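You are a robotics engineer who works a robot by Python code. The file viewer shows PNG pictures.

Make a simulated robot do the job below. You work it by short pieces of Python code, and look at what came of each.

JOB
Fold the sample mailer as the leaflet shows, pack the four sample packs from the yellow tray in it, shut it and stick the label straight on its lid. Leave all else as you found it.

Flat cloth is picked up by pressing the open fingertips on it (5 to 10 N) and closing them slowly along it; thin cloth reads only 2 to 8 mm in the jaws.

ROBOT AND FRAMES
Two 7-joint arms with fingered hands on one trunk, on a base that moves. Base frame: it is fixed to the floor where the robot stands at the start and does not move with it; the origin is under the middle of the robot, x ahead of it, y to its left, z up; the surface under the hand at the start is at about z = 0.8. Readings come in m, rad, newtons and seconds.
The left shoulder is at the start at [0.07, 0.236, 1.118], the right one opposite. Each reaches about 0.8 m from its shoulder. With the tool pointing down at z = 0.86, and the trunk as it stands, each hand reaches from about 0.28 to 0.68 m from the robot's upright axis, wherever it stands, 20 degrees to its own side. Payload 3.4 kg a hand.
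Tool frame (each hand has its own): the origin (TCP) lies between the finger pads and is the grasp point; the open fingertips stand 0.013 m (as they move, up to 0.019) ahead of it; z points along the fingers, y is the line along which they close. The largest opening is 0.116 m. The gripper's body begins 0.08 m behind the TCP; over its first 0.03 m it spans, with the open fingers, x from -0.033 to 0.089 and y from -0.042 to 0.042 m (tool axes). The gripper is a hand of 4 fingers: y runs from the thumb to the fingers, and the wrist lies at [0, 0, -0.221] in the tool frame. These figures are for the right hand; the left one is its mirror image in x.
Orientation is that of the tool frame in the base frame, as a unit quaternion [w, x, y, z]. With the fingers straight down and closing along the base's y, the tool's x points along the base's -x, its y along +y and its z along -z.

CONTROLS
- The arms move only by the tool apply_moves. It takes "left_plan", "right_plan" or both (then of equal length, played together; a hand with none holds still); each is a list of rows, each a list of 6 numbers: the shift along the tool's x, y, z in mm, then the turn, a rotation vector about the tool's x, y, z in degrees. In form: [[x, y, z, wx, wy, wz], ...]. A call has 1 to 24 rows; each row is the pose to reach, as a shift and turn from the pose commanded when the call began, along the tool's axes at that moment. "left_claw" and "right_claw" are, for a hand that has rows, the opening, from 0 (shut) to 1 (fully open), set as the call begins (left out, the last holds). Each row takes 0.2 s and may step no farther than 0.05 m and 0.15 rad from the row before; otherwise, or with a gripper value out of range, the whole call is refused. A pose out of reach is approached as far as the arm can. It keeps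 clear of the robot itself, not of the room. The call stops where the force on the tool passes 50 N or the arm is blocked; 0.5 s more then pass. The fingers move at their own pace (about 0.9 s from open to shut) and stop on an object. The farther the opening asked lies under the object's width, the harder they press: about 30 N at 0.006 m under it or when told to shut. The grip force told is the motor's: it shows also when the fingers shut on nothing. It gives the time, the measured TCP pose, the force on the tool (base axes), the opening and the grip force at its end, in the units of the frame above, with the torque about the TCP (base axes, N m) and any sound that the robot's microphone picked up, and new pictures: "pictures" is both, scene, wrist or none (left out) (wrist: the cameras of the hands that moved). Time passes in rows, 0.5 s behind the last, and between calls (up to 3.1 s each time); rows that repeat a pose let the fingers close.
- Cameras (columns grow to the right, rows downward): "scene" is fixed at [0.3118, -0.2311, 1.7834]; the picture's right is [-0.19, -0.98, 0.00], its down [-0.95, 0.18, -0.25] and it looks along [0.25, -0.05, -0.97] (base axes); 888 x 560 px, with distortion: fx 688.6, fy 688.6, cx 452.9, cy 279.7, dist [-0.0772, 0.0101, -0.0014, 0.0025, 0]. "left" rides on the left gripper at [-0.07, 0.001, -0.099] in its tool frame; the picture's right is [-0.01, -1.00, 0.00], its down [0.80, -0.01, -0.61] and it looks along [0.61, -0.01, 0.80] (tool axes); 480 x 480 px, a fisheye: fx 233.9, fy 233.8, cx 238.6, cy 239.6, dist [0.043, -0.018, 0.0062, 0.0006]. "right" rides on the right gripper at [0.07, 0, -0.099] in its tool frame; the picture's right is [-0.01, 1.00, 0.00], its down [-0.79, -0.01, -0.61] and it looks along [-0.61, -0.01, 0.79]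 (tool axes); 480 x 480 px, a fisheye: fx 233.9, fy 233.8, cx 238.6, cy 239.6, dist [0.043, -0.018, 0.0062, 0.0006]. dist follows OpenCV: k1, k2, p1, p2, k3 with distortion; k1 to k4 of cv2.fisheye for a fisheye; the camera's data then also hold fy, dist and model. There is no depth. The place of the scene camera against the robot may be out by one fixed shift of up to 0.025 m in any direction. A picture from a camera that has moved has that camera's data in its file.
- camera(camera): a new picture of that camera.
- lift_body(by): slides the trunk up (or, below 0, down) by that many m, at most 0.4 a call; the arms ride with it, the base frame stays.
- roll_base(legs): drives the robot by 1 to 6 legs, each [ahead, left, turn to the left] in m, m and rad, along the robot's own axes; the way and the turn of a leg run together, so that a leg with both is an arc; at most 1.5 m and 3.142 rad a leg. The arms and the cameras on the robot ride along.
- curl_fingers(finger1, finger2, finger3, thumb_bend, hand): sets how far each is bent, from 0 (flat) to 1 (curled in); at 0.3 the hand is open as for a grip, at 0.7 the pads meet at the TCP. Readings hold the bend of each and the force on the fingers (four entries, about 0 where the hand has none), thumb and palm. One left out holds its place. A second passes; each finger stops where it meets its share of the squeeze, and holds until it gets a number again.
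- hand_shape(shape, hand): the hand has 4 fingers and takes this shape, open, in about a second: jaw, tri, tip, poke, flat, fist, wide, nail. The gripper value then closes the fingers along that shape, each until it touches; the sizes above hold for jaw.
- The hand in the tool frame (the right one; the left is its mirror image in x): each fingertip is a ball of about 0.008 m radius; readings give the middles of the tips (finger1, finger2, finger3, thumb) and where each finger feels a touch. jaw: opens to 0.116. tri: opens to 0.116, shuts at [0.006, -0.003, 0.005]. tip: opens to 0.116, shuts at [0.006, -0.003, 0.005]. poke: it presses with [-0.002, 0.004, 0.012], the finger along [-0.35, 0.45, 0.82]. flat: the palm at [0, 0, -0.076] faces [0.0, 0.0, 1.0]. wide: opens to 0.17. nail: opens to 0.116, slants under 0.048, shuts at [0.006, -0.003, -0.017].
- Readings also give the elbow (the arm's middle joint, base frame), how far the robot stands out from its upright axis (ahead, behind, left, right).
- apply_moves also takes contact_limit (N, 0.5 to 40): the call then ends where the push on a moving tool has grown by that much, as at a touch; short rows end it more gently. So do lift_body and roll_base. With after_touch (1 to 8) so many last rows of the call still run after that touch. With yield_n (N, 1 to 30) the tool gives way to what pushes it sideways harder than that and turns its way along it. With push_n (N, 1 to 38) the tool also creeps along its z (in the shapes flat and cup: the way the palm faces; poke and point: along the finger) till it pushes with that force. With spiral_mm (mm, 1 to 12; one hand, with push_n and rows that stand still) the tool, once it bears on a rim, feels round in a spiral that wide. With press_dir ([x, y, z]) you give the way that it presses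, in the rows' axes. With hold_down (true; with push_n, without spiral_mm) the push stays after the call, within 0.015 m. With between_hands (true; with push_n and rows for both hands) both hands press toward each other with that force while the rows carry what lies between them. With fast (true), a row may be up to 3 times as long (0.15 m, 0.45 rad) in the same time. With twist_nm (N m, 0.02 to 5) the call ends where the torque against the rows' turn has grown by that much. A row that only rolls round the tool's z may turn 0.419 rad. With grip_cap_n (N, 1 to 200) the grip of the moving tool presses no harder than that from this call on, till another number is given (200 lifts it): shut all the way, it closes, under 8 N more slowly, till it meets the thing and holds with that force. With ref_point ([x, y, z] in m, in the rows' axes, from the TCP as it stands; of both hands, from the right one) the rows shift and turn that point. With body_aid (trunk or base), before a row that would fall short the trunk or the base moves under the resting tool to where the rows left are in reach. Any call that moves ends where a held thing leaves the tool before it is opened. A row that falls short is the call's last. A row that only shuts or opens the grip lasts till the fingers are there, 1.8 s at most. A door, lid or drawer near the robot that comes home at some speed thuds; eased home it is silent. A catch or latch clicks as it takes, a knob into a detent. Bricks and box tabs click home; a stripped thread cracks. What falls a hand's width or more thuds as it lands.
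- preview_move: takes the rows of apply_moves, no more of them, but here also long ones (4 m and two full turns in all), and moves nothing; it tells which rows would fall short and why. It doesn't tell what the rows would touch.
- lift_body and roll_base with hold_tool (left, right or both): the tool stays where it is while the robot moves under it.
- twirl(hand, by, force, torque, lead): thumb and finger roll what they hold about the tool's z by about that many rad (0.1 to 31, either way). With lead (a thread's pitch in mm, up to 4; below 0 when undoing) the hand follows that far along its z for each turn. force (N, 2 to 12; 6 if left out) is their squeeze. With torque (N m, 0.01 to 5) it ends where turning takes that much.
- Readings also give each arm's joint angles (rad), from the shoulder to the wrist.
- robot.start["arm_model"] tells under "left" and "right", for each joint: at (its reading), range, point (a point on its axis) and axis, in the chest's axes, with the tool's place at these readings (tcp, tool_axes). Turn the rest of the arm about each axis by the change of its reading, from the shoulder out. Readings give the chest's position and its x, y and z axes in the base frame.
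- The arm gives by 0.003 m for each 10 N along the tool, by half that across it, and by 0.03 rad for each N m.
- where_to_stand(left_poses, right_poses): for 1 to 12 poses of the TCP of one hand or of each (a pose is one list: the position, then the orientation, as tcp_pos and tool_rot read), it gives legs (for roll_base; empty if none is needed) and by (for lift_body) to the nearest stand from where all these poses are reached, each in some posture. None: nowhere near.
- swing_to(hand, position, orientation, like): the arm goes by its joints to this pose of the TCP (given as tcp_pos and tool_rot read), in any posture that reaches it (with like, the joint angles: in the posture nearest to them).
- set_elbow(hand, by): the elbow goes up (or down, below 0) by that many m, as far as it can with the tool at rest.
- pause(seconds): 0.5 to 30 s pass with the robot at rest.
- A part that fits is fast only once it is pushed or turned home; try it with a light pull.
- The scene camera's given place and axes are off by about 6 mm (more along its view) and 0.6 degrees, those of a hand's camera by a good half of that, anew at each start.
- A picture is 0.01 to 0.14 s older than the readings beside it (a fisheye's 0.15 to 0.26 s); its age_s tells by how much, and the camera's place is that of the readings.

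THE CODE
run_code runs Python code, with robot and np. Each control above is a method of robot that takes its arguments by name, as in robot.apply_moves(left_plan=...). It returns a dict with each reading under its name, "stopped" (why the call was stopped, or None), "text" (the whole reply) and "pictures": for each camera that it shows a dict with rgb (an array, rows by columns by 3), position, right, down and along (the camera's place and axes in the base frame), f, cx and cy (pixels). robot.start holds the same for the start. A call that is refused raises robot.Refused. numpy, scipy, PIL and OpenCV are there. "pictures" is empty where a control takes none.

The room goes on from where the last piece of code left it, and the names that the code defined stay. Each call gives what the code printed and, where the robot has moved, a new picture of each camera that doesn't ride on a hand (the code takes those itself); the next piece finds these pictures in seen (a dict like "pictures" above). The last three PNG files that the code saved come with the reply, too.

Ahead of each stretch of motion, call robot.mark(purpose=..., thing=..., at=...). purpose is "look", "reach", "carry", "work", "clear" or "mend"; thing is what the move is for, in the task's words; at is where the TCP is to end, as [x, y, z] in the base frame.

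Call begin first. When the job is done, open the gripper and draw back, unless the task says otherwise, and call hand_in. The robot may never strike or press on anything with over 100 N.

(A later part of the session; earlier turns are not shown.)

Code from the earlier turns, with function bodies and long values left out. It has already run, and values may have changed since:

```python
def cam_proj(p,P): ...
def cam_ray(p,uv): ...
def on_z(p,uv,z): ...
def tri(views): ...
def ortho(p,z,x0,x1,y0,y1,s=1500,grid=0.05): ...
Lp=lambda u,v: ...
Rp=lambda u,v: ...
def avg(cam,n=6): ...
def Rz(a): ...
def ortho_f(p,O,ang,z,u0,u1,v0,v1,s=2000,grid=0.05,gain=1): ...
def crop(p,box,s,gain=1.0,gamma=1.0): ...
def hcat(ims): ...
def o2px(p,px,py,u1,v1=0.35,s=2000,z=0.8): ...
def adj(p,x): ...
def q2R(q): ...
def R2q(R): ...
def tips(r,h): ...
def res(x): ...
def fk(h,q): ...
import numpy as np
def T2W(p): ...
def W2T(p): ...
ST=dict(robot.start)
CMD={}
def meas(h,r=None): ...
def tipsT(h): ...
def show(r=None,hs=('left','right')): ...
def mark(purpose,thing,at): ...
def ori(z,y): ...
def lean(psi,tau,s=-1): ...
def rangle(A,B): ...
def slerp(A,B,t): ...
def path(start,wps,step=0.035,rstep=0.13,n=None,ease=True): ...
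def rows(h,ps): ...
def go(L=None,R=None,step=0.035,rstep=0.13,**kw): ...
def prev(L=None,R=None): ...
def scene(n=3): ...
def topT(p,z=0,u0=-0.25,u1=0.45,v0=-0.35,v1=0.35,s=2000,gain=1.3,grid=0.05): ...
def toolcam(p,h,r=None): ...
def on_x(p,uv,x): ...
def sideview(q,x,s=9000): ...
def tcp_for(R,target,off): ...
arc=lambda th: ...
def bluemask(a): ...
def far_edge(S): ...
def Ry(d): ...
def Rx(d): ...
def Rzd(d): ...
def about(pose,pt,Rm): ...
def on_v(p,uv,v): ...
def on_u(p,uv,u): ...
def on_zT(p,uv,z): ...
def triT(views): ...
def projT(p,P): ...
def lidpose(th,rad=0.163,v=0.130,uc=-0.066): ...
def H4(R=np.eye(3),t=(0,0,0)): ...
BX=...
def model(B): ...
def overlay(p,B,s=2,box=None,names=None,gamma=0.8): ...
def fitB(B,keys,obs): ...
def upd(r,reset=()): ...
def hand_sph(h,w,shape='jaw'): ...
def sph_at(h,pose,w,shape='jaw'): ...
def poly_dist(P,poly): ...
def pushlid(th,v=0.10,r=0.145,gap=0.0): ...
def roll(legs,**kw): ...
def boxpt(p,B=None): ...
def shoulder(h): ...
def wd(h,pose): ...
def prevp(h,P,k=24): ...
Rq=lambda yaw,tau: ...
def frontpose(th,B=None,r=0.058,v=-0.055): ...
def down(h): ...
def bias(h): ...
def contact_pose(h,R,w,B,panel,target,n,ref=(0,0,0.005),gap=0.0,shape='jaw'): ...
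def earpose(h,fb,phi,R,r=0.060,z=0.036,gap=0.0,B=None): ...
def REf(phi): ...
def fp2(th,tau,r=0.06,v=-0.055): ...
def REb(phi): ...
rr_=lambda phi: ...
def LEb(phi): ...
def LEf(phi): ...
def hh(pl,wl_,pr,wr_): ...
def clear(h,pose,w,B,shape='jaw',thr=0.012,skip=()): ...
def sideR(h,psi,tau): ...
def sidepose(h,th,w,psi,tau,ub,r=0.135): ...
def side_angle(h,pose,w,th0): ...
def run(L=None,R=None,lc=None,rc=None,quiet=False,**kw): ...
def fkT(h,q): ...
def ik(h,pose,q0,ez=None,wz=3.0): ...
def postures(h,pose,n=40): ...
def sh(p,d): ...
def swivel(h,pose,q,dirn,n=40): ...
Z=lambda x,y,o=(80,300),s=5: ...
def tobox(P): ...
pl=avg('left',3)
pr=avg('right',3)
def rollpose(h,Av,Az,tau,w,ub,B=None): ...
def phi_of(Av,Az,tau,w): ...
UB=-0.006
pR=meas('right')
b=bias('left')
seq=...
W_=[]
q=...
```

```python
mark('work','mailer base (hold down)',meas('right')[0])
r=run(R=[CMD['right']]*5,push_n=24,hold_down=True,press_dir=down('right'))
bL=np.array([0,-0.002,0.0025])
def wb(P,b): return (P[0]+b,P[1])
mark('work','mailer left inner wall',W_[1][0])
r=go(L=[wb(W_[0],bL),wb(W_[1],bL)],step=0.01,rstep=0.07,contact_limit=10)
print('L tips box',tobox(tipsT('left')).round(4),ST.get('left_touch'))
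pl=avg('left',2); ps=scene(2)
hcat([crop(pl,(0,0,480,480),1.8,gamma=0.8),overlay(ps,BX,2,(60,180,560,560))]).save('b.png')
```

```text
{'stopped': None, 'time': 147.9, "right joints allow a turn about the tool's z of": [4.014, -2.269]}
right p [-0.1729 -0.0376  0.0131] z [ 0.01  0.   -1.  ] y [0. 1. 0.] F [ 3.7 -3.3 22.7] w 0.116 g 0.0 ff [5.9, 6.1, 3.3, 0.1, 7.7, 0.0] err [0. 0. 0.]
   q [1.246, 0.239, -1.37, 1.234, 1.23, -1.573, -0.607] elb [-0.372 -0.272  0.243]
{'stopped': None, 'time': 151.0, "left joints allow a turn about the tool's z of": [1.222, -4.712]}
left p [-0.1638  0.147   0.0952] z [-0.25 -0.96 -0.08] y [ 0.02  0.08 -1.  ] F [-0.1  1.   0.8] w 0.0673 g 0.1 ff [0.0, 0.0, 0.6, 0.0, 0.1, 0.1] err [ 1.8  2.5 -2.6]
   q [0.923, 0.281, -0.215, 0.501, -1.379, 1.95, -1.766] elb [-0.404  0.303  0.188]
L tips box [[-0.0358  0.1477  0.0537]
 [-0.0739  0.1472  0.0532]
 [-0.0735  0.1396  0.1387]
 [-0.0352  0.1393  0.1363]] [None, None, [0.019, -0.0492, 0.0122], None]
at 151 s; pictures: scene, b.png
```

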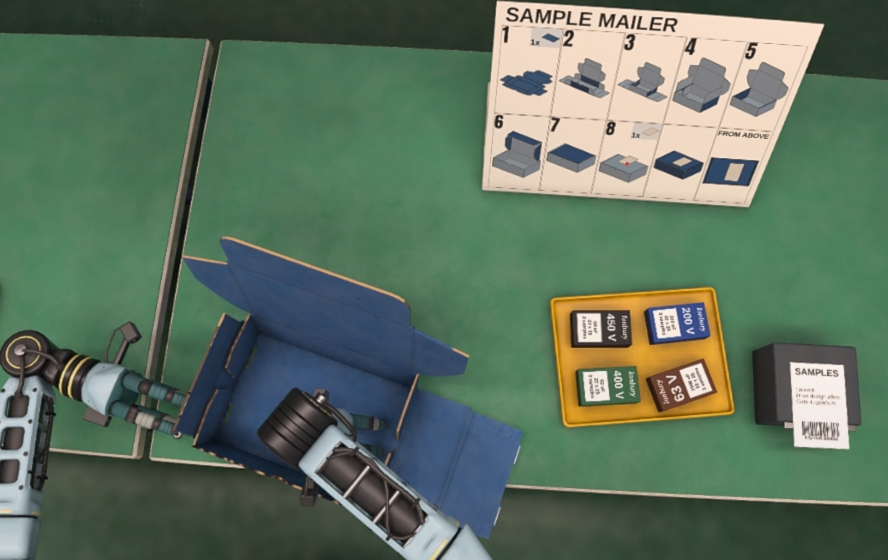

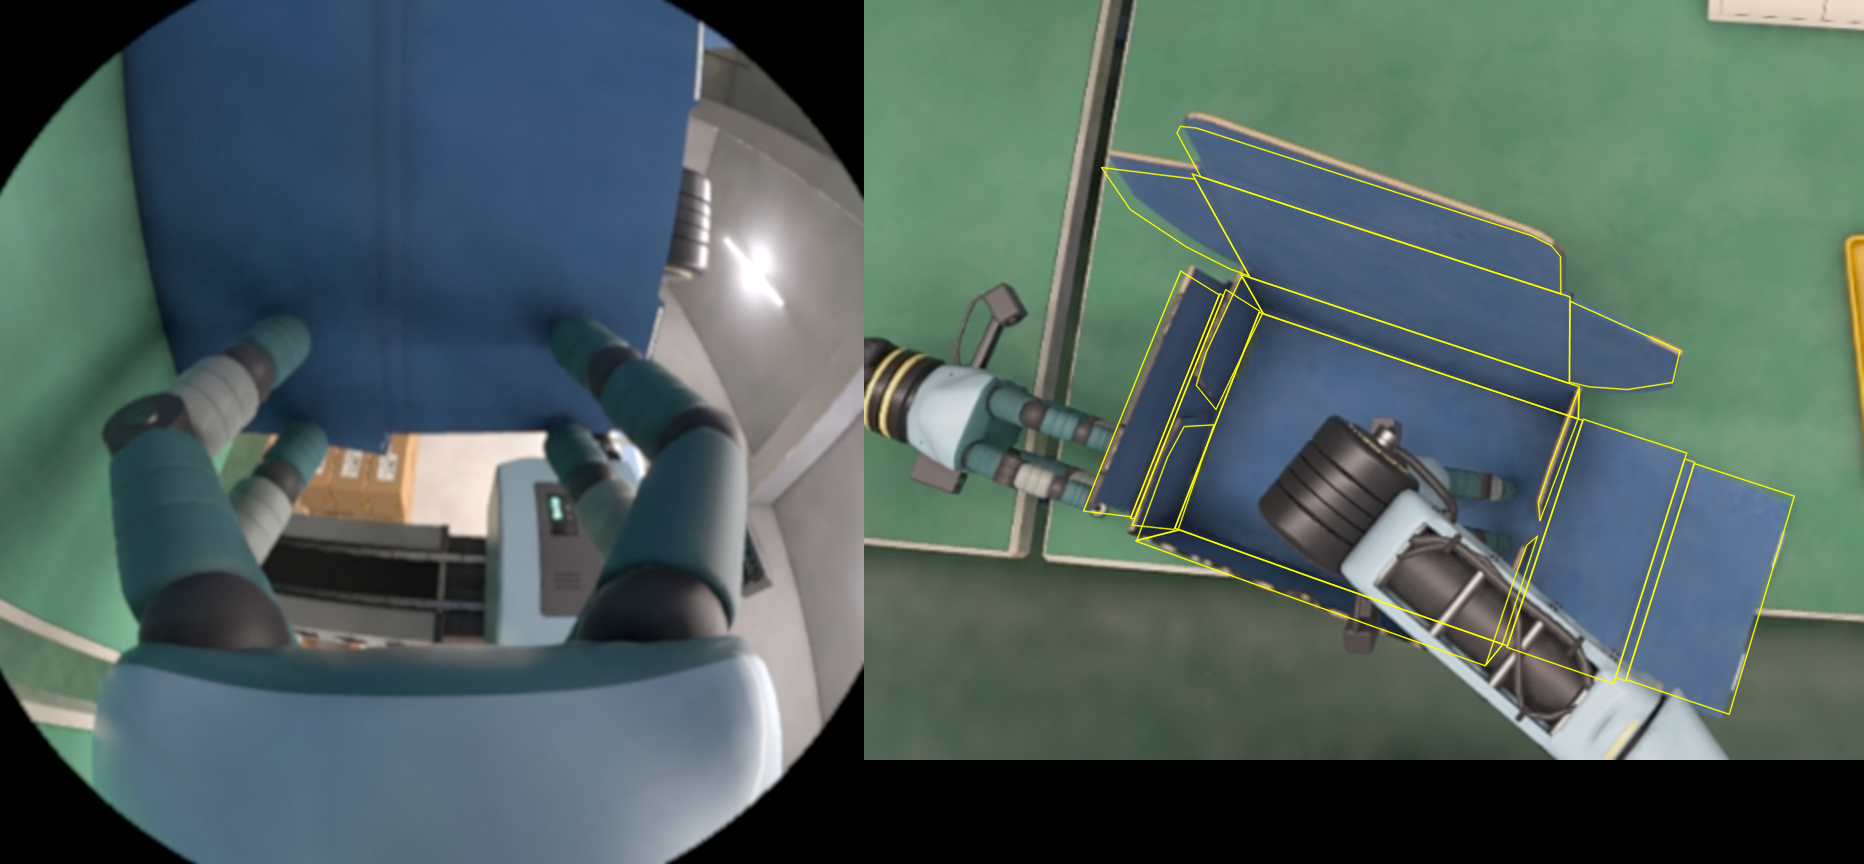

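```python
ps=scene(6)
overlay(ps,dict(BX,a=-15.6,u=BX['u']+0.001,v=BX['v']+0.001),4,(160,220,540,550)).save('a.png')
print({n:np.round((projT(ps,p)+0.5-[160,220])*4).tolist() for n,p in model(dict(BX,a=-15.6,u=BX['u']+0.001,v=BX['v']+0.001)).items() if n in('s2R','dL','dR','back','front','s2L')})
```

```text
{'front': [[867.0, 1132.0], [830.0, 1175.0], [138.0, 908.0], [226.0, 887.0]], 'back': [[404.0, 459.0], [360.0, 380.0], [1031.0, 621.0], [1028.0, 684.0]], 'dL': [[377.0, 384.0], [337.0, 368.0], [253.0, 323.0], [142.0, 246.0], [86.0, 161.0], [272.0, 189.0]], 's2L': [[130.0, 859.0], [35.0, 847.0], [240.0, 372.0], [317.0, 420.0]], 'dR': [[1012.0, 611.0], [1051.0, 621.0], [1127.0, 629.0], [1218.0, 618.0], [1234.0, 555.0], [1015.0, 451.0]], 's2R': [[1258.0, 779.0], [1457.0, 849.0], [1317.0, 1283.0], [1112.0, 1208.0]]}
at 151 s; pictures: a.png
```

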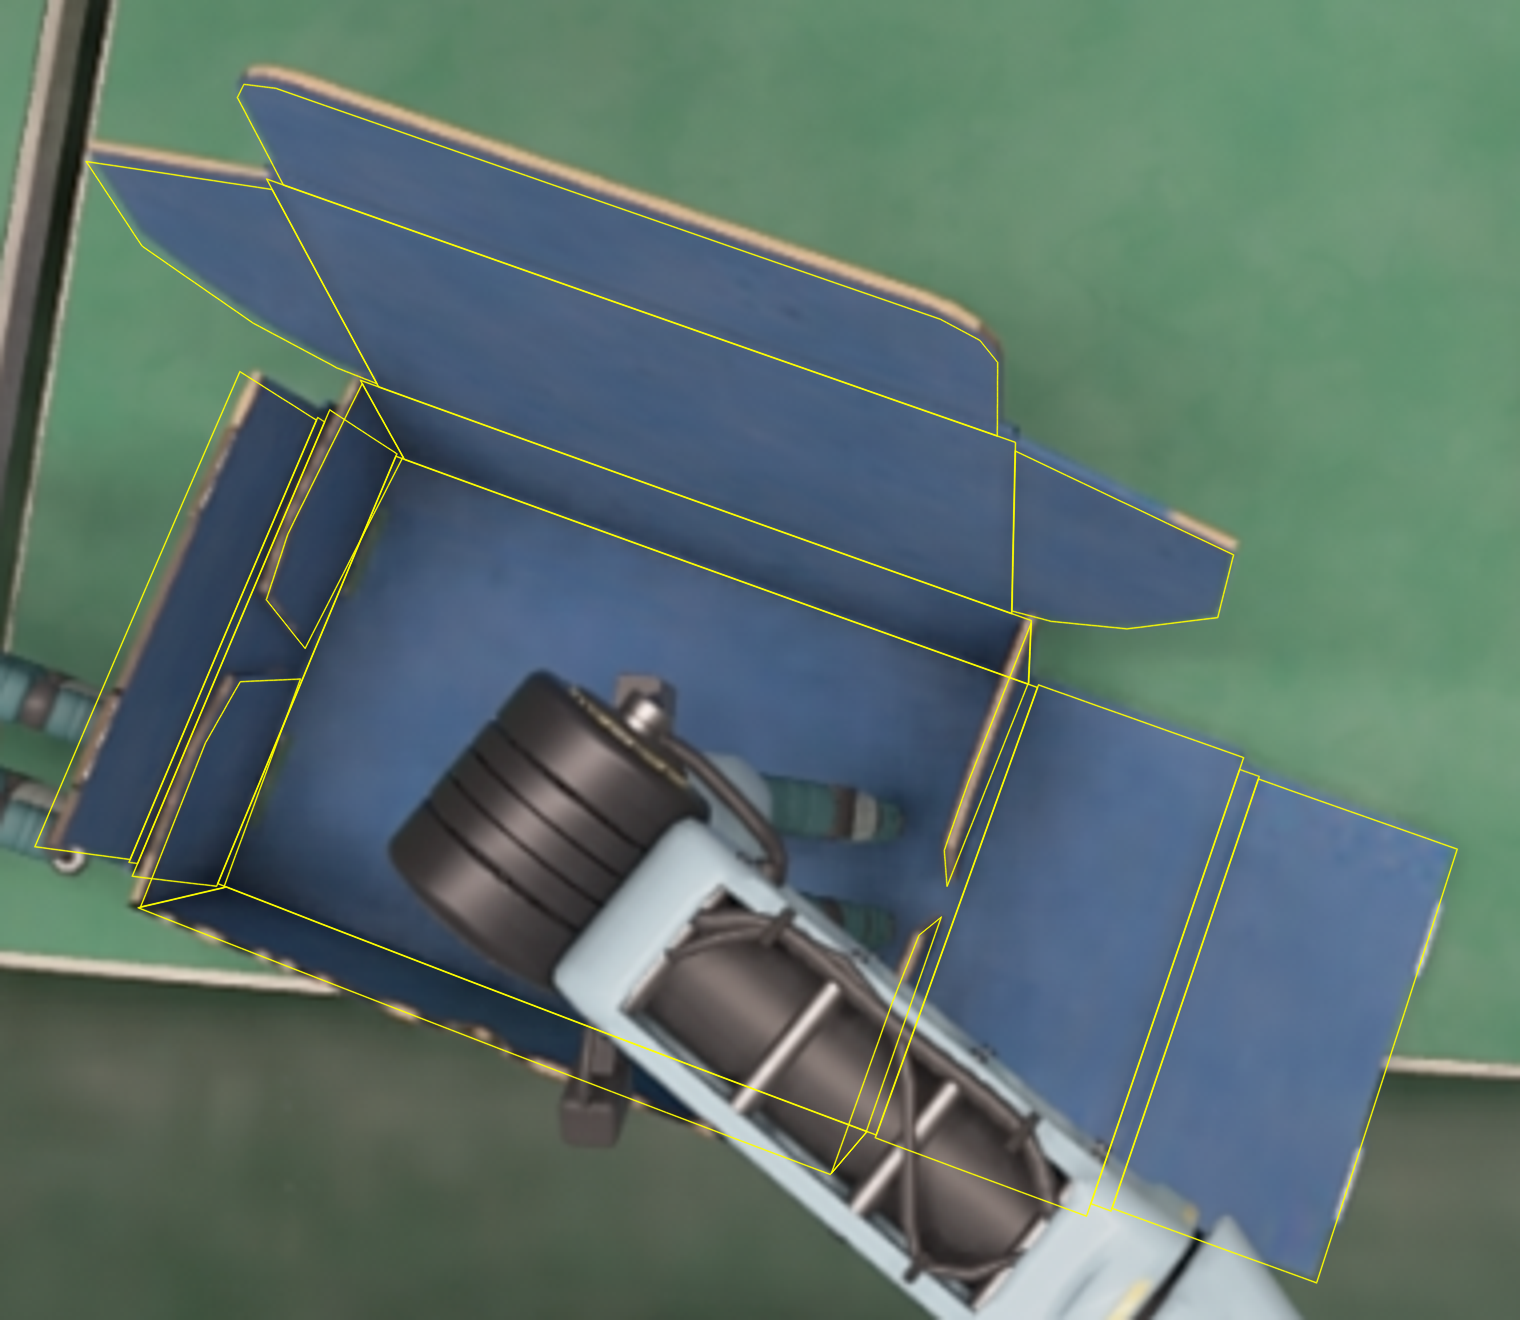

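```python
BX.update(a=-15.6,u=BX['u']+0.0015,v=BX['v']+0.001,back=78.7,sL=90)
print(tobox(tipsT('left')).round(4))
bL=bias('left'); print(bL)
bL=np.array([-0.0015,-0.002,0.0026])
seq=[(0.144,0.05,78,-0.044),(0.142,0.047,70,-0.028),(0.140,0.044,60,-0.014),(0.1395,0.042,45,UB),(0.1395,0.04,28,UB)]
W_=[wb(rollpose('left',Av,Az,tau,.067,ub),bL) for Av,Az,tau,ub in seq]
P=path(CMD['left'],W_,0.012,0.09); print(len(P)); prevp('left',P)
mark('work','mailer left inner wall',W_[-1][0])
r=run(L=P)
print('L tips box',tobox(tipsT('left')).round(4),ST.get('left_touch'))
pl=avg('left',2); pr=avg('right',2); ps=scene(2)
hcat([crop(pl,(0,0,480,480),2,gamma=0.8),crop(pr,(0,0,480,480),2,gamma=0.8)]).save('b.png')
overlay(ps,dict(BX,s1L=52,s2L=52),3,(100,200,560,560)).save('a.png')
```

```text
[[-0.0405  0.1455  0.0537]
 [-0.0785  0.1441  0.0532]
 [-0.078   0.1364  0.1387]
 [-0.0397  0.137   0.1363]]
[-0.0018 -0.0025  0.0026]
13
every row is in reach
{'stopped': None, 'time': 154.3, "left joints allow a turn about the tool's z of": [1.571, -4.538]}
left p [-0.123   0.0957  0.0666] z [-0.13 -0.46 -0.88] y [ 0.24  0.84 -0.48] F [ 2.4  2.7 10.5] w 0.0673 g 0.1 ff [0.0, 0.0, 4.9, 0.1, 4.4, 0.0] err [2.1 4.  0.1]
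   q [1.059, 0.241, -0.651, 0.955, -1.944, 1.737, -1.379] elb [-0.383  0.286  0.211]
L tips box [[ 0.0127  0.1415  0.0433]
 [-0.0253  0.1417  0.0423]
 [-0.0256  0.0699  0.0827]
 [ 0.0118  0.0683  0.0822]] [None, None, [0.0194, -0.0383, 0.0094], [-0.0186, -0.0378, 0.0101]]
at 154 s; pictures: scene, b.png, a.png
```

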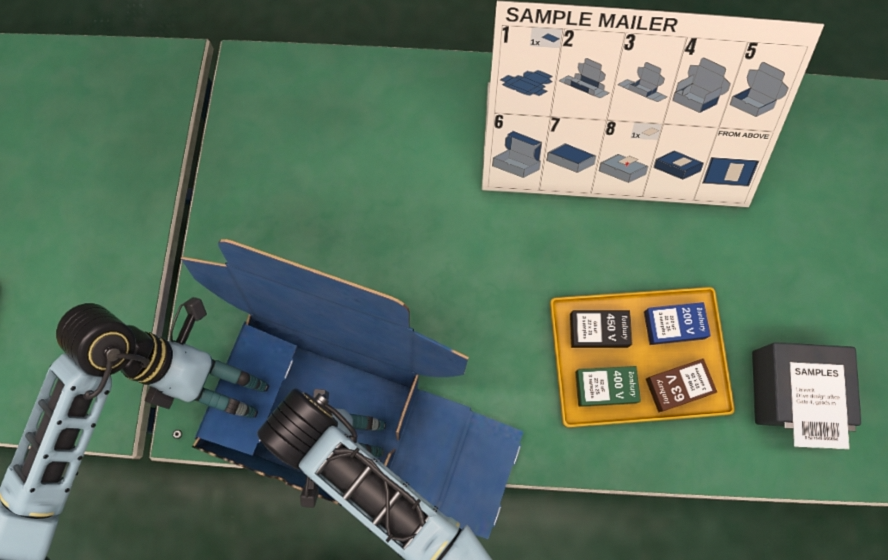

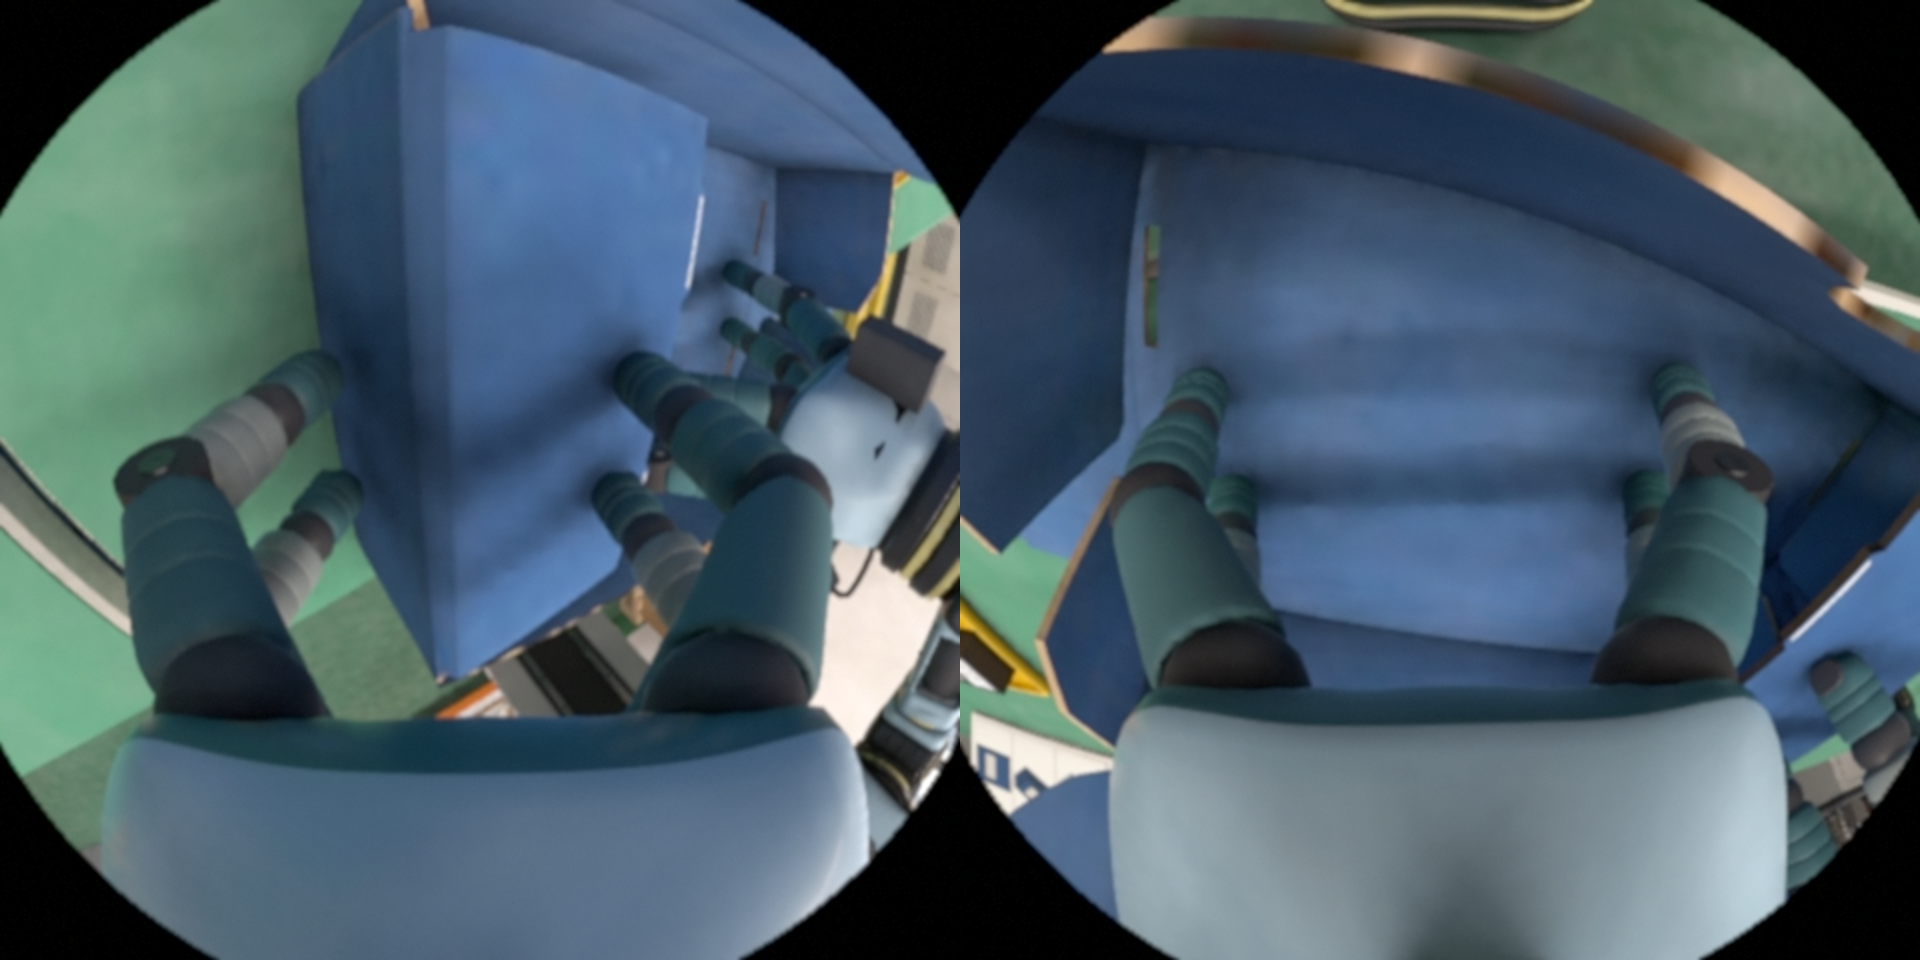

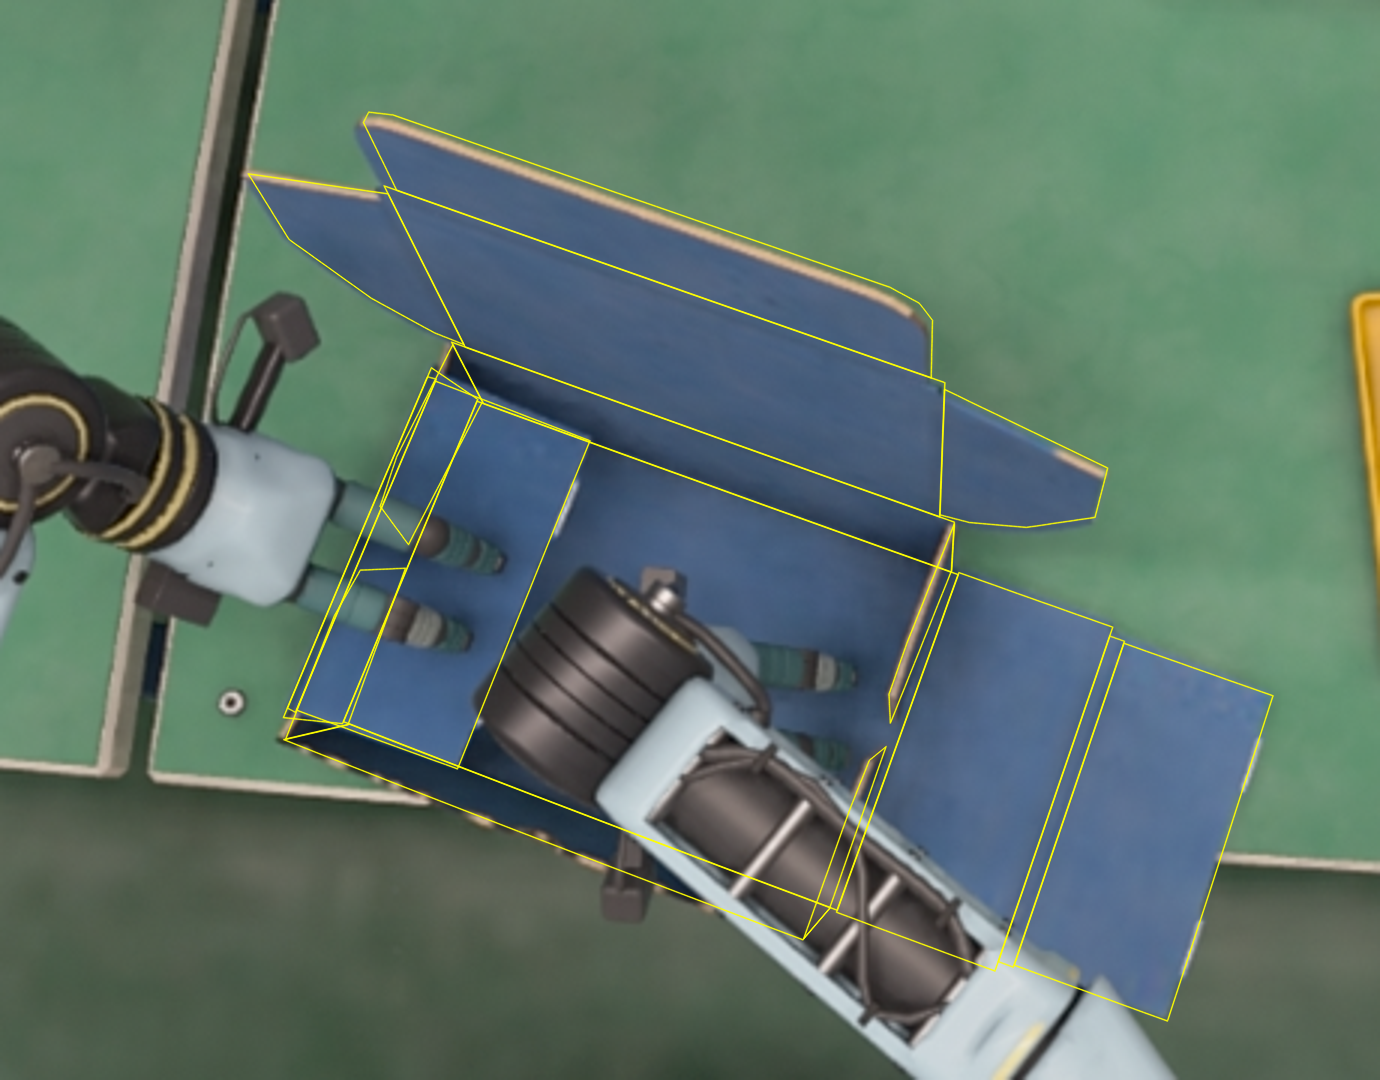

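```python
bL=np.array([-0.002,-0.003,0.002])
mark('work','mailer left inner wall',rollpose('left',0.139,0.03,0,0.01,UB)[0])
for Av,Az,tau,w in[(0.141,0.040,15,0.047),(0.141,0.035,5,0.026)]:
    P=wb(rollpose('left',Av,Az,tau,w,UB),bL)
    r=run(L=path(CMD['left'],[P],0.02,0.13,3),lc=w/0.116,grip_cap_n=18)
    print('L tips box',tobox(tipsT('left')).round(4),r.get('sounds'),r['text'][-200:] if 'click' in r['text'] else '')
    if r['stopped'] or abs(ST['left_gripper_width']-w)>0.008: break
pl=avg('left',2); pr=avg('right',2); ps=scene(2)
hcat([crop(pl,(0,0,480,480),2,gamma=0.8),crop(pr,(0,0,480,480),2,gamma=0.8)]).save('b.png')
overlay(ps,dict(BX,s1L=80,s2L=80),3,(100,200,560,560)).save('a.png')
```

```text
{'stopped': None, 'time': 155.5, "left joints allow a turn about the tool's z of": [1.745, -4.538]}
left p [-0.123   0.0985  0.0529] z [-0.07 -0.25 -0.97] y [ 0.26  0.93 -0.26] F [0.  2.5 0.6] w 0.0487 g 4.8 ff [2.7, 2.8, 2.1, 0.1, 0.7, 0.0] err [ 0.8  1.4 -2.1]
   q [1.084, 0.23, -0.782, 1.026, -2.08, 1.742, -1.285] elb [-0.381  0.281  0.216]
L tips box [[ 0.012   0.1362  0.0421]
 [-0.0251  0.1364  0.042 ]
 [-0.0256  0.0776  0.0577]
 [ 0.0114  0.076   0.0579]] None 
{'stopped': None, 'time': 156.9, "left joints allow a turn about the tool's z of": [1.745, -4.363]}
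left p [-0.1217  0.1045  0.0467] z [-0.02 -0.1  -0.99] y [ 0.27  0.96 -0.11] F [-1.8 -5.1 16.2] w 0.0463 g 4.9 ff [0.3, 0.3, 11.1, 0.0, 4.3, 0.0] err [-0.2 -1.   2.9]
   q [1.112, 0.215, -0.873, 1.038, -2.168, 1.752, -1.244] elb [-0.377  0.272  0.22 ]
L tips box [[ 0.0118  0.1393  0.0411]
 [-0.026   0.1392  0.0412]
 [-0.0253  0.0846  0.047 ]
 [ 0.0109  0.0832  0.0464]] None
at 157 s; pictures: scene, b.png, a.png
```

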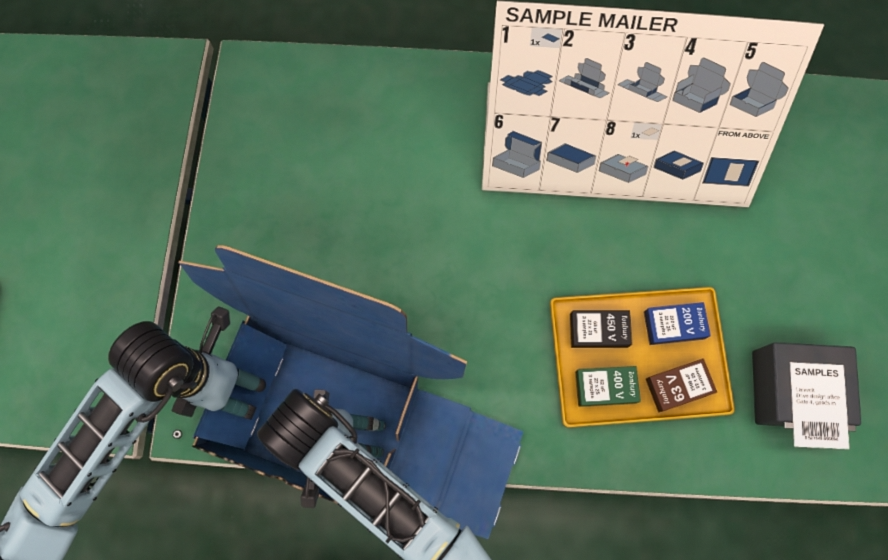

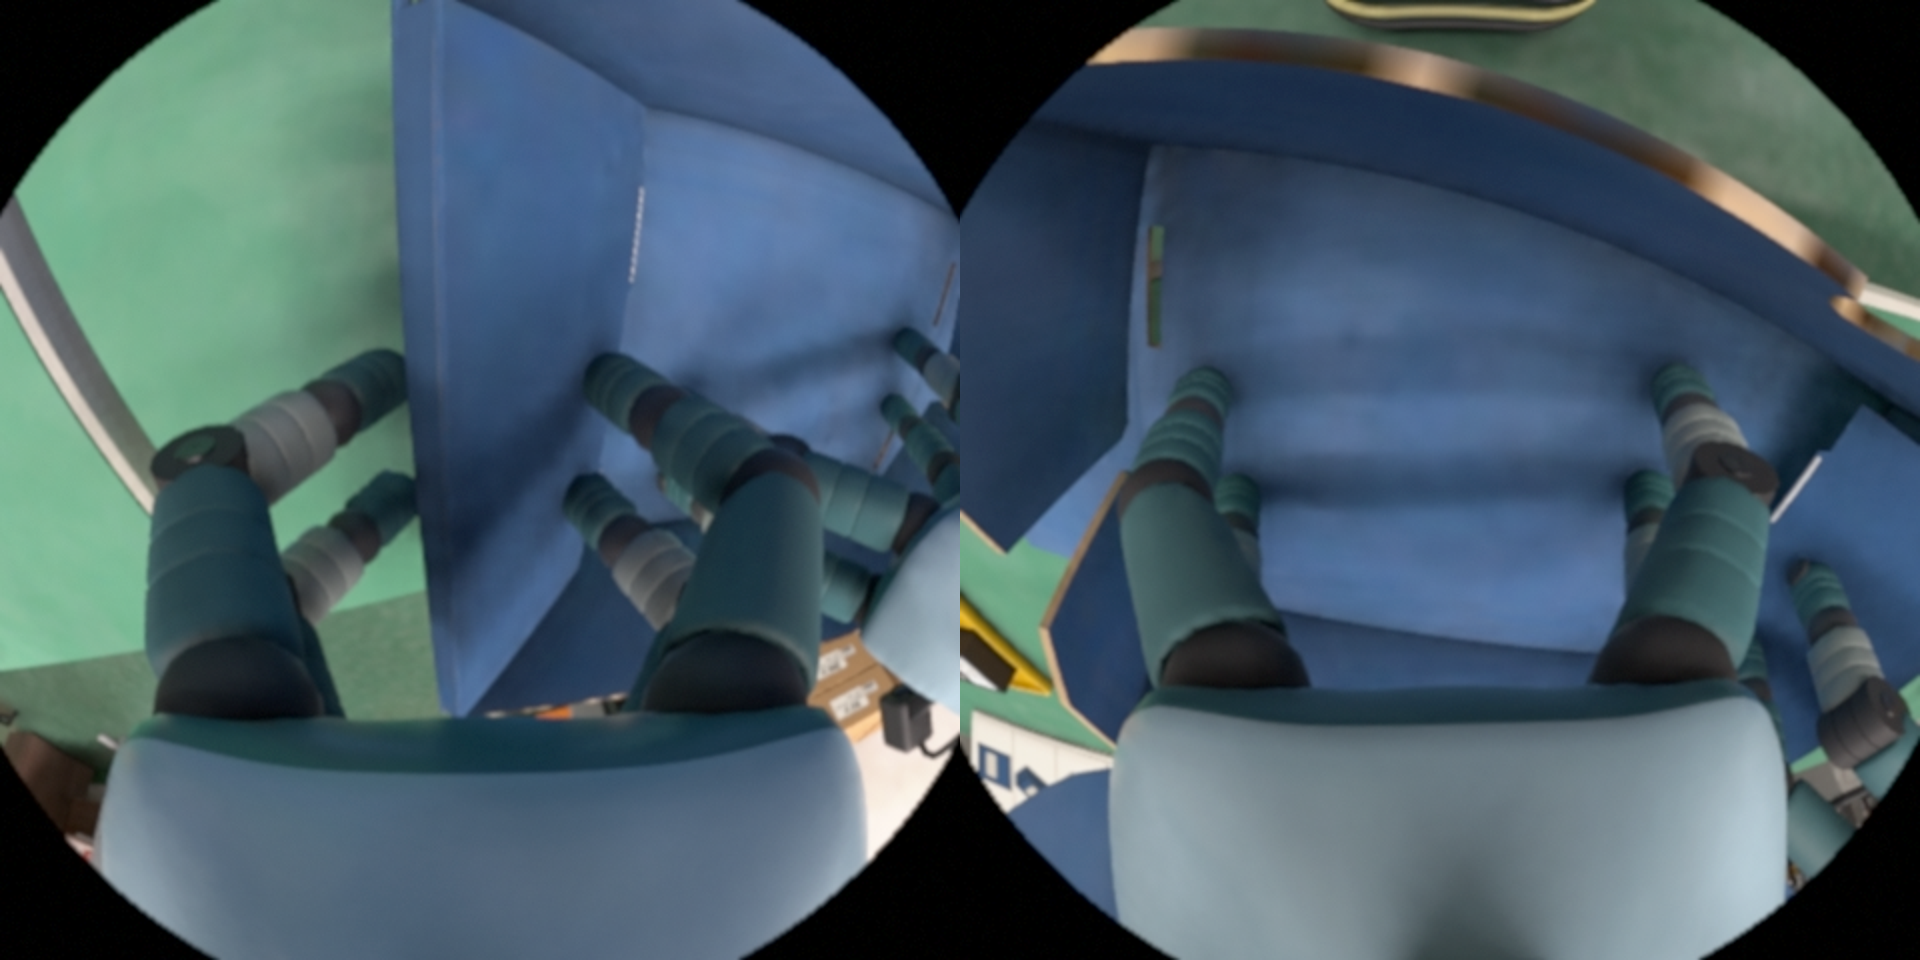

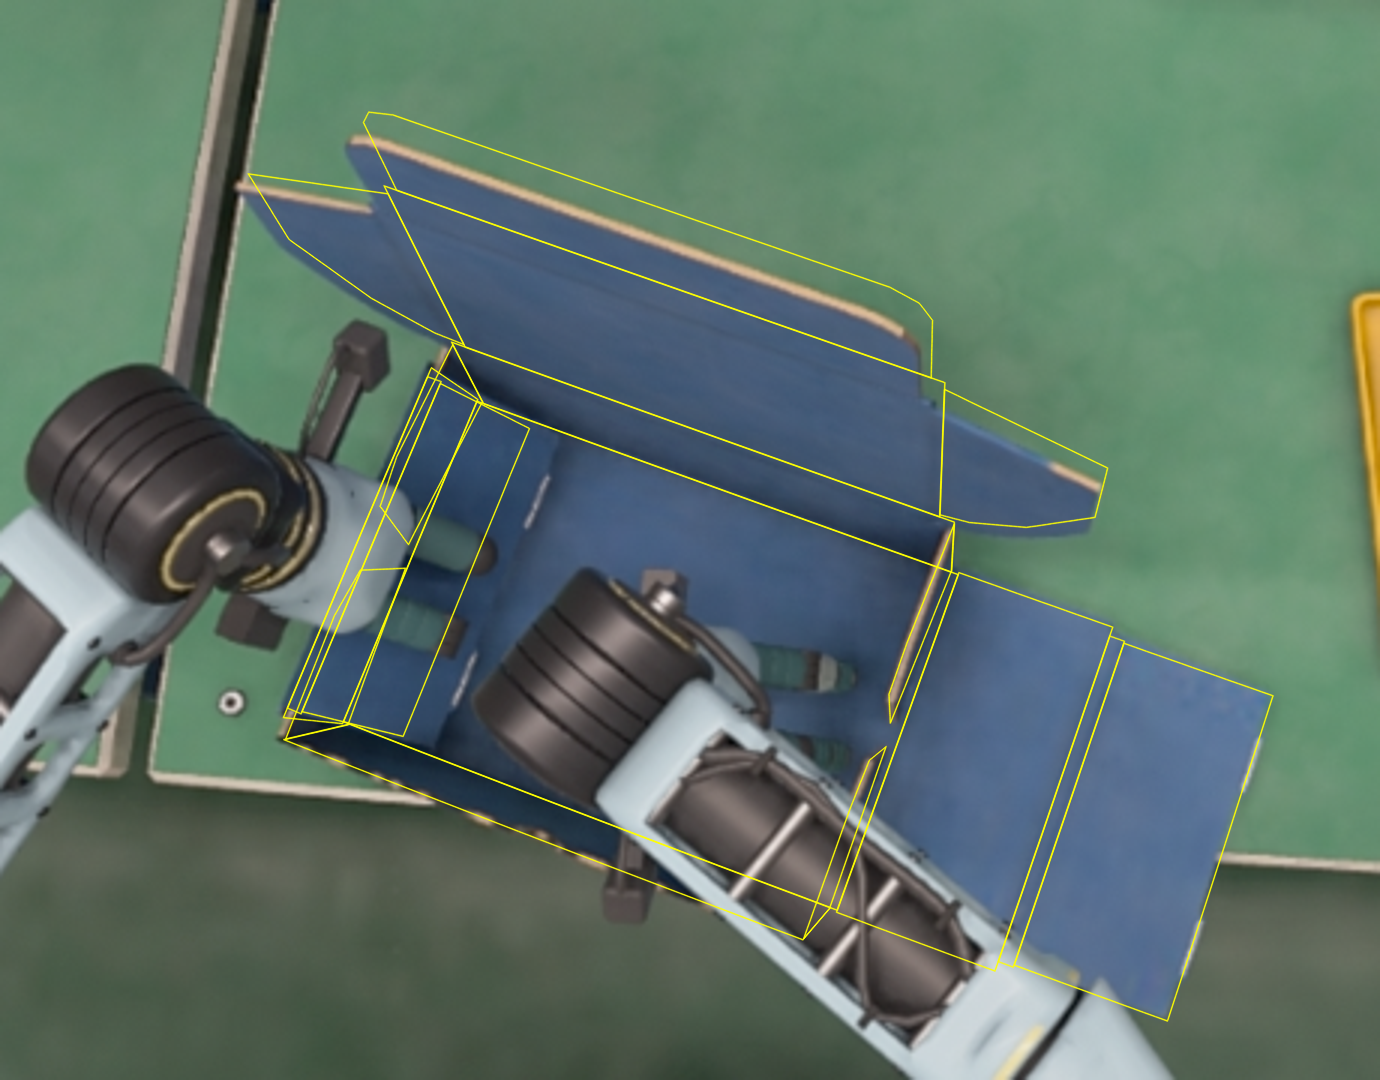

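```python
print(r['text'])
pl=avg('left',4); pr=avg('right',4)
B=dict(BX,s1L=70,s2L=70,back=80.5)
hcat([overlay(pl,B,2,names=['sL','s1L','s2L','ebL','efL']),overlay(pr,B,2,names=['sL','s1L','s2L','ebL','efL'],gamma=0.6)]).save('b.png')
```

```text
time: 156.9
left_tcp_pos: [0.467, 0.0519, 0.8477]
left_tool_rot: [-0.012, 0.268, 0.962, -0.052]
left_contact_force: [-3.1, -4.4, 16.2]
left_torque: [-0.35, 0.32, 0.07]
left_gripper_width: 0.0463
left_grasp_force: 4.9
left_shape: jaw
left_bend: [0.6, 0.6, 0.54, 0.51]
left_finger forces: [0.3, 0.3, 11.1, 0.0, 4.3, 0.0]
left_fingertips: [[-0.0186, 0.0238, 0.0032], [0.0192, 0.0234, 0.0029], [0.0181, -0.0315, 0.003], [-0.0181, -0.0325, 0.0039]]
left_touch: [[-0.0191, 0.0167, 0.0039], [0.0187, 0.0147, 0.0042], [0.0199, -0.0284, 0.0059], [-0.0185, -0.0288, 0.0078]]
left_joint angles: [1.112, 0.215, -0.873, 1.038, -2.168, 1.752, -1.244]
left_elbow: [0.2641, 0.2801, 1.0206]
right_tcp_pos: [0.3809, -0.0717, 0.8138]
right_tool_rot: [0.005, 0.133, 0.991, -0.001]
right_contact_force: [5.8, 0.9, 25.7]
right_still pressing with: 24
right_torque: [-0.18, 0.03, -0.18]
right_gripper_width: 0.1161
right_grasp_force: 0.0
right_shape: jaw
right_bend: [0.3, 0.29, 0.3, 0.3]
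right_finger forces: [5.8, 5.1, 6.1, 0.0, 7.8, 0.0]
right_fingertips: [[0.0186, 0.0652, 0.0053], [-0.0198, 0.0669, 0.005], [-0.019, -0.0646, 0.0059], [0.0178, -0.0666, 0.0049]]
right_touch: [[0.019, 0.0663, 0.0102], [-0.0187, 0.0671, 0.0109], [-0.0197, -0.0641, 0.0111], [0.0193, -0.0661, 0.0095]]
right_joint angles: [1.246, 0.229, -1.374, 1.22, 1.225, -1.567, -0.611]
right_elbow: [0.1297, -0.2431, 1.0441]
left joints allow a turn about the tool's z of: [1.745, -4.363]
trunk travel left (down, up): [-0.631, 0.309]
robot x, y, heading: [-0.1169, 0.1066, -0.27]
stands out: [0.676, 0.263, 0.35, 0.342]
chest position: [-0.1199, 0.1053, 1.1245]
chest axes: [[0.9644, -0.2645, 0.0013], [0.2645, 0.9644, 0.0005], [-0.0014, -0.0001, 1.0]]
at 157 s; pictures: b.png
```

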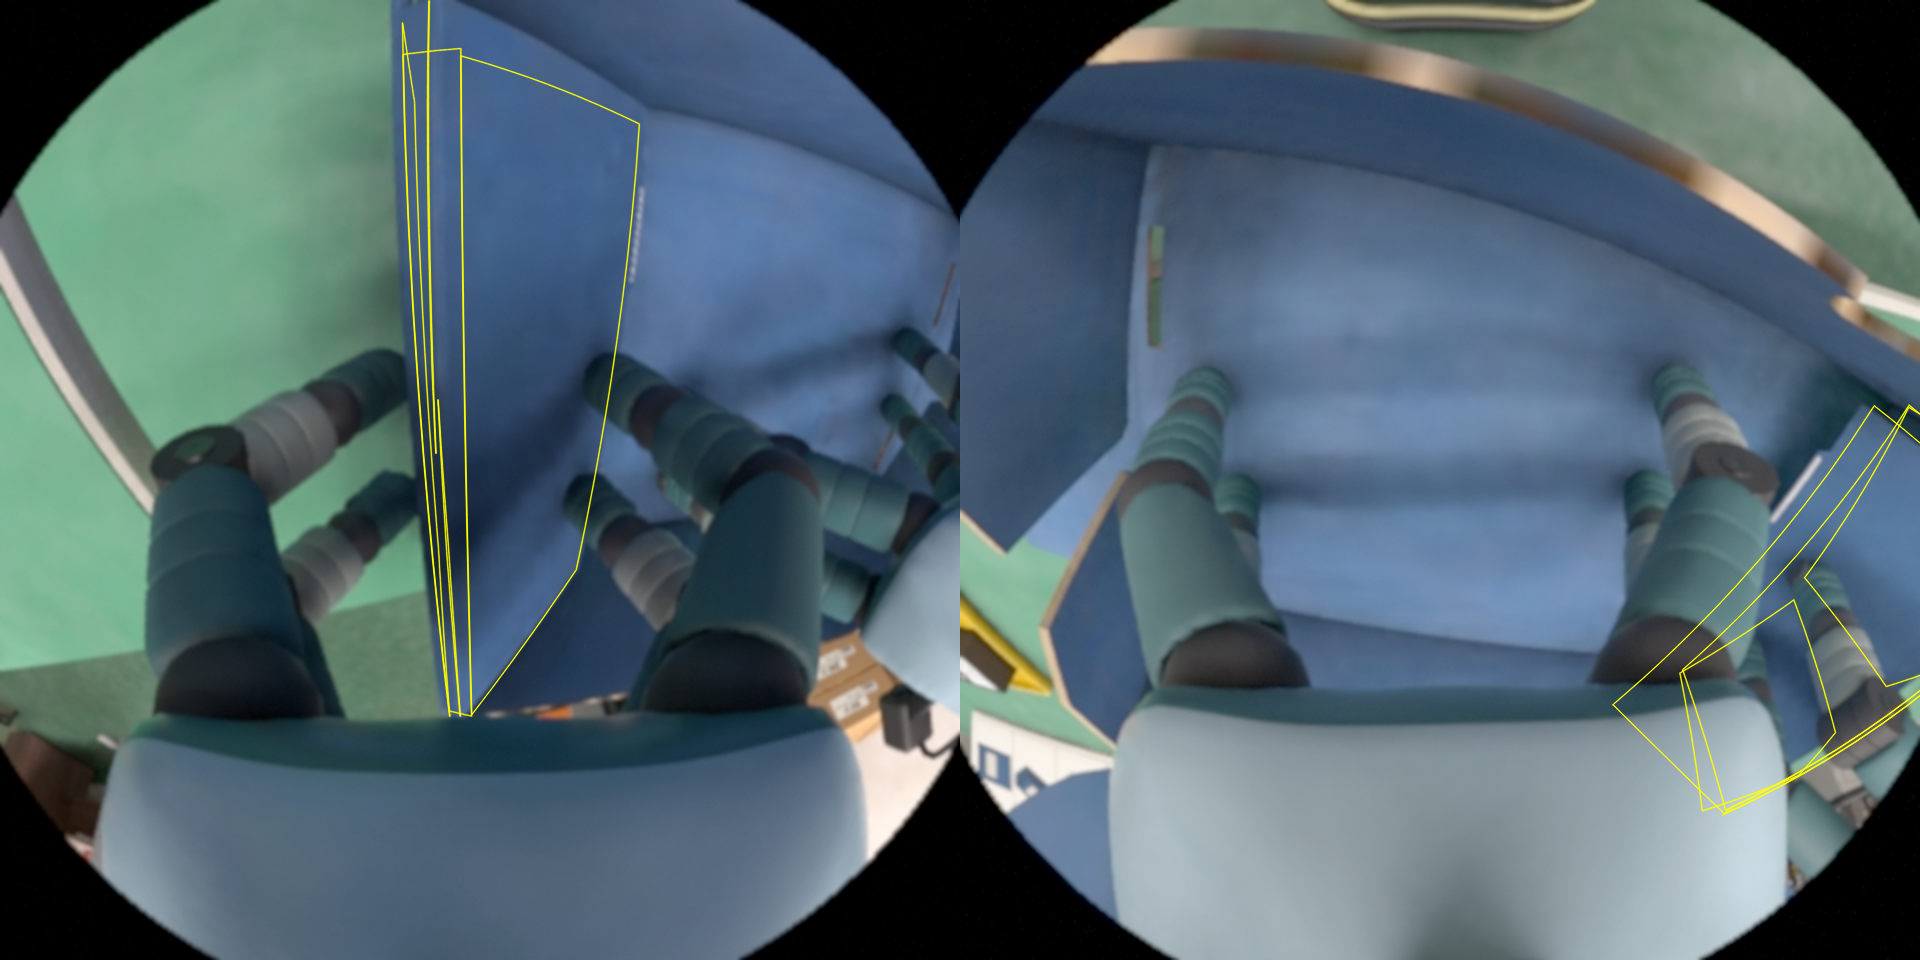

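```python
Rr=sideR('left',90,0)
P=(boxpt([UB,0.1235,0.046])+bL,Rr)
print(tobox(meas('left')[0]),tobox(P[0]-bL))
r=run(L=path(CMD['left'],[P],0.02,0.13,5)+[P]*3,lc=0,grip_cap_n=30)
print(r['text'].split('right_tcp')[0]); print(r['text'][-300:])
print('L tips box',tobox(tipsT('left')).round(4))
pl=avg('left',2); pr=avg('right',2); ps=scene(2)
hcat([crop(pl,(0,0,480,480),2,gamma=0.8),crop(pr,(0,0,480,480),2,gamma=0.7)]).save('b.png')
overlay(ps,dict(BX,s1L=90,s2L=90),3,(100,200,560,560)).save('a.png')
```

```text
[-0.007   0.1161  0.0467] [-0.006   0.1235  0.046 ]
{'stopped': None, 'time': 159.0, "left joints allow a turn about the tool's z of": [1.745, -4.363]}
left p [-0.121   0.1049  0.0508] z [-0.01 -0.01 -1.  ] y [ 0.27  0.96 -0.01] F [-2.  -6.8 11.7] w 0.046 g 5.3 ff [0.0, 0.0, 8.9, 0.1, 4.4, 0.1] err [-0.3 -3.5  2.8]
   q [1.14, 0.195, -0.925, 1.04, -2.215, 1.78, -1.211] elb [-0.373  0.267  0.226]
time: 159.0
left_tcp_pos: [0.4677, 0.0521, 0.8518]
left_tool_rot: [-0.003, 0.267, 0.964, -0.006]
left_contact_force: [-3.7, -6.0, 11.7]
left_mean force: [-4.04, -6.64, 11.91]
left_torque: [-0.27, 0.29, 0.05]
left_gripper_width: 0.046
left_grasp_force: 5.3
left_shape: jaw
left_bend: [0.6, 0.61, 0.53, 0.51]
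left_finger forces: [0.0, 0.0, 8.9, 0.1, 4.4, 0.1]
left_fingertips: [[-0.0196, 0.0221, 0.0034], [0.019, 0.0216, 0.0036], [0.0193, -0.033, 0.0029], [-0.0174, -0.0344, 0.0034]]
left_touch: [-, -, [0.0191, -0.028, 0.0072], [-0.0175, -0.0292, 0.0082]]
left_joint angles: [1.14, 0.195, -0.925, 1.04, -2.215, 1.78, -1.211]
left_elbow: [0.2665, 0.2748, 1.0269]

t the tool's z of: [1.745, -4.363]
trunk travel left (down, up): [-0.631, 0.309]
robot x, y, heading: [-0.1169, 0.1067, -0.27]
stands out: [0.674, 0.263, 0.344, 0.342]
chest position: [-0.1197, 0.1048, 1.1243]
chest axes: [[0.9645, -0.2643, 0.0009], [0.2643, 0.9645, 0.0009], [-0.0011, -0.0006, 1.0]]
L tips box [[ 0.0132  0.1386  0.0471]
 [-0.0254  0.1382  0.047 ]
 [-0.026   0.0837  0.0484]
 [ 0.0107  0.0821  0.0478]]
at 159 s; pictures: scene, b.png, a.png
```

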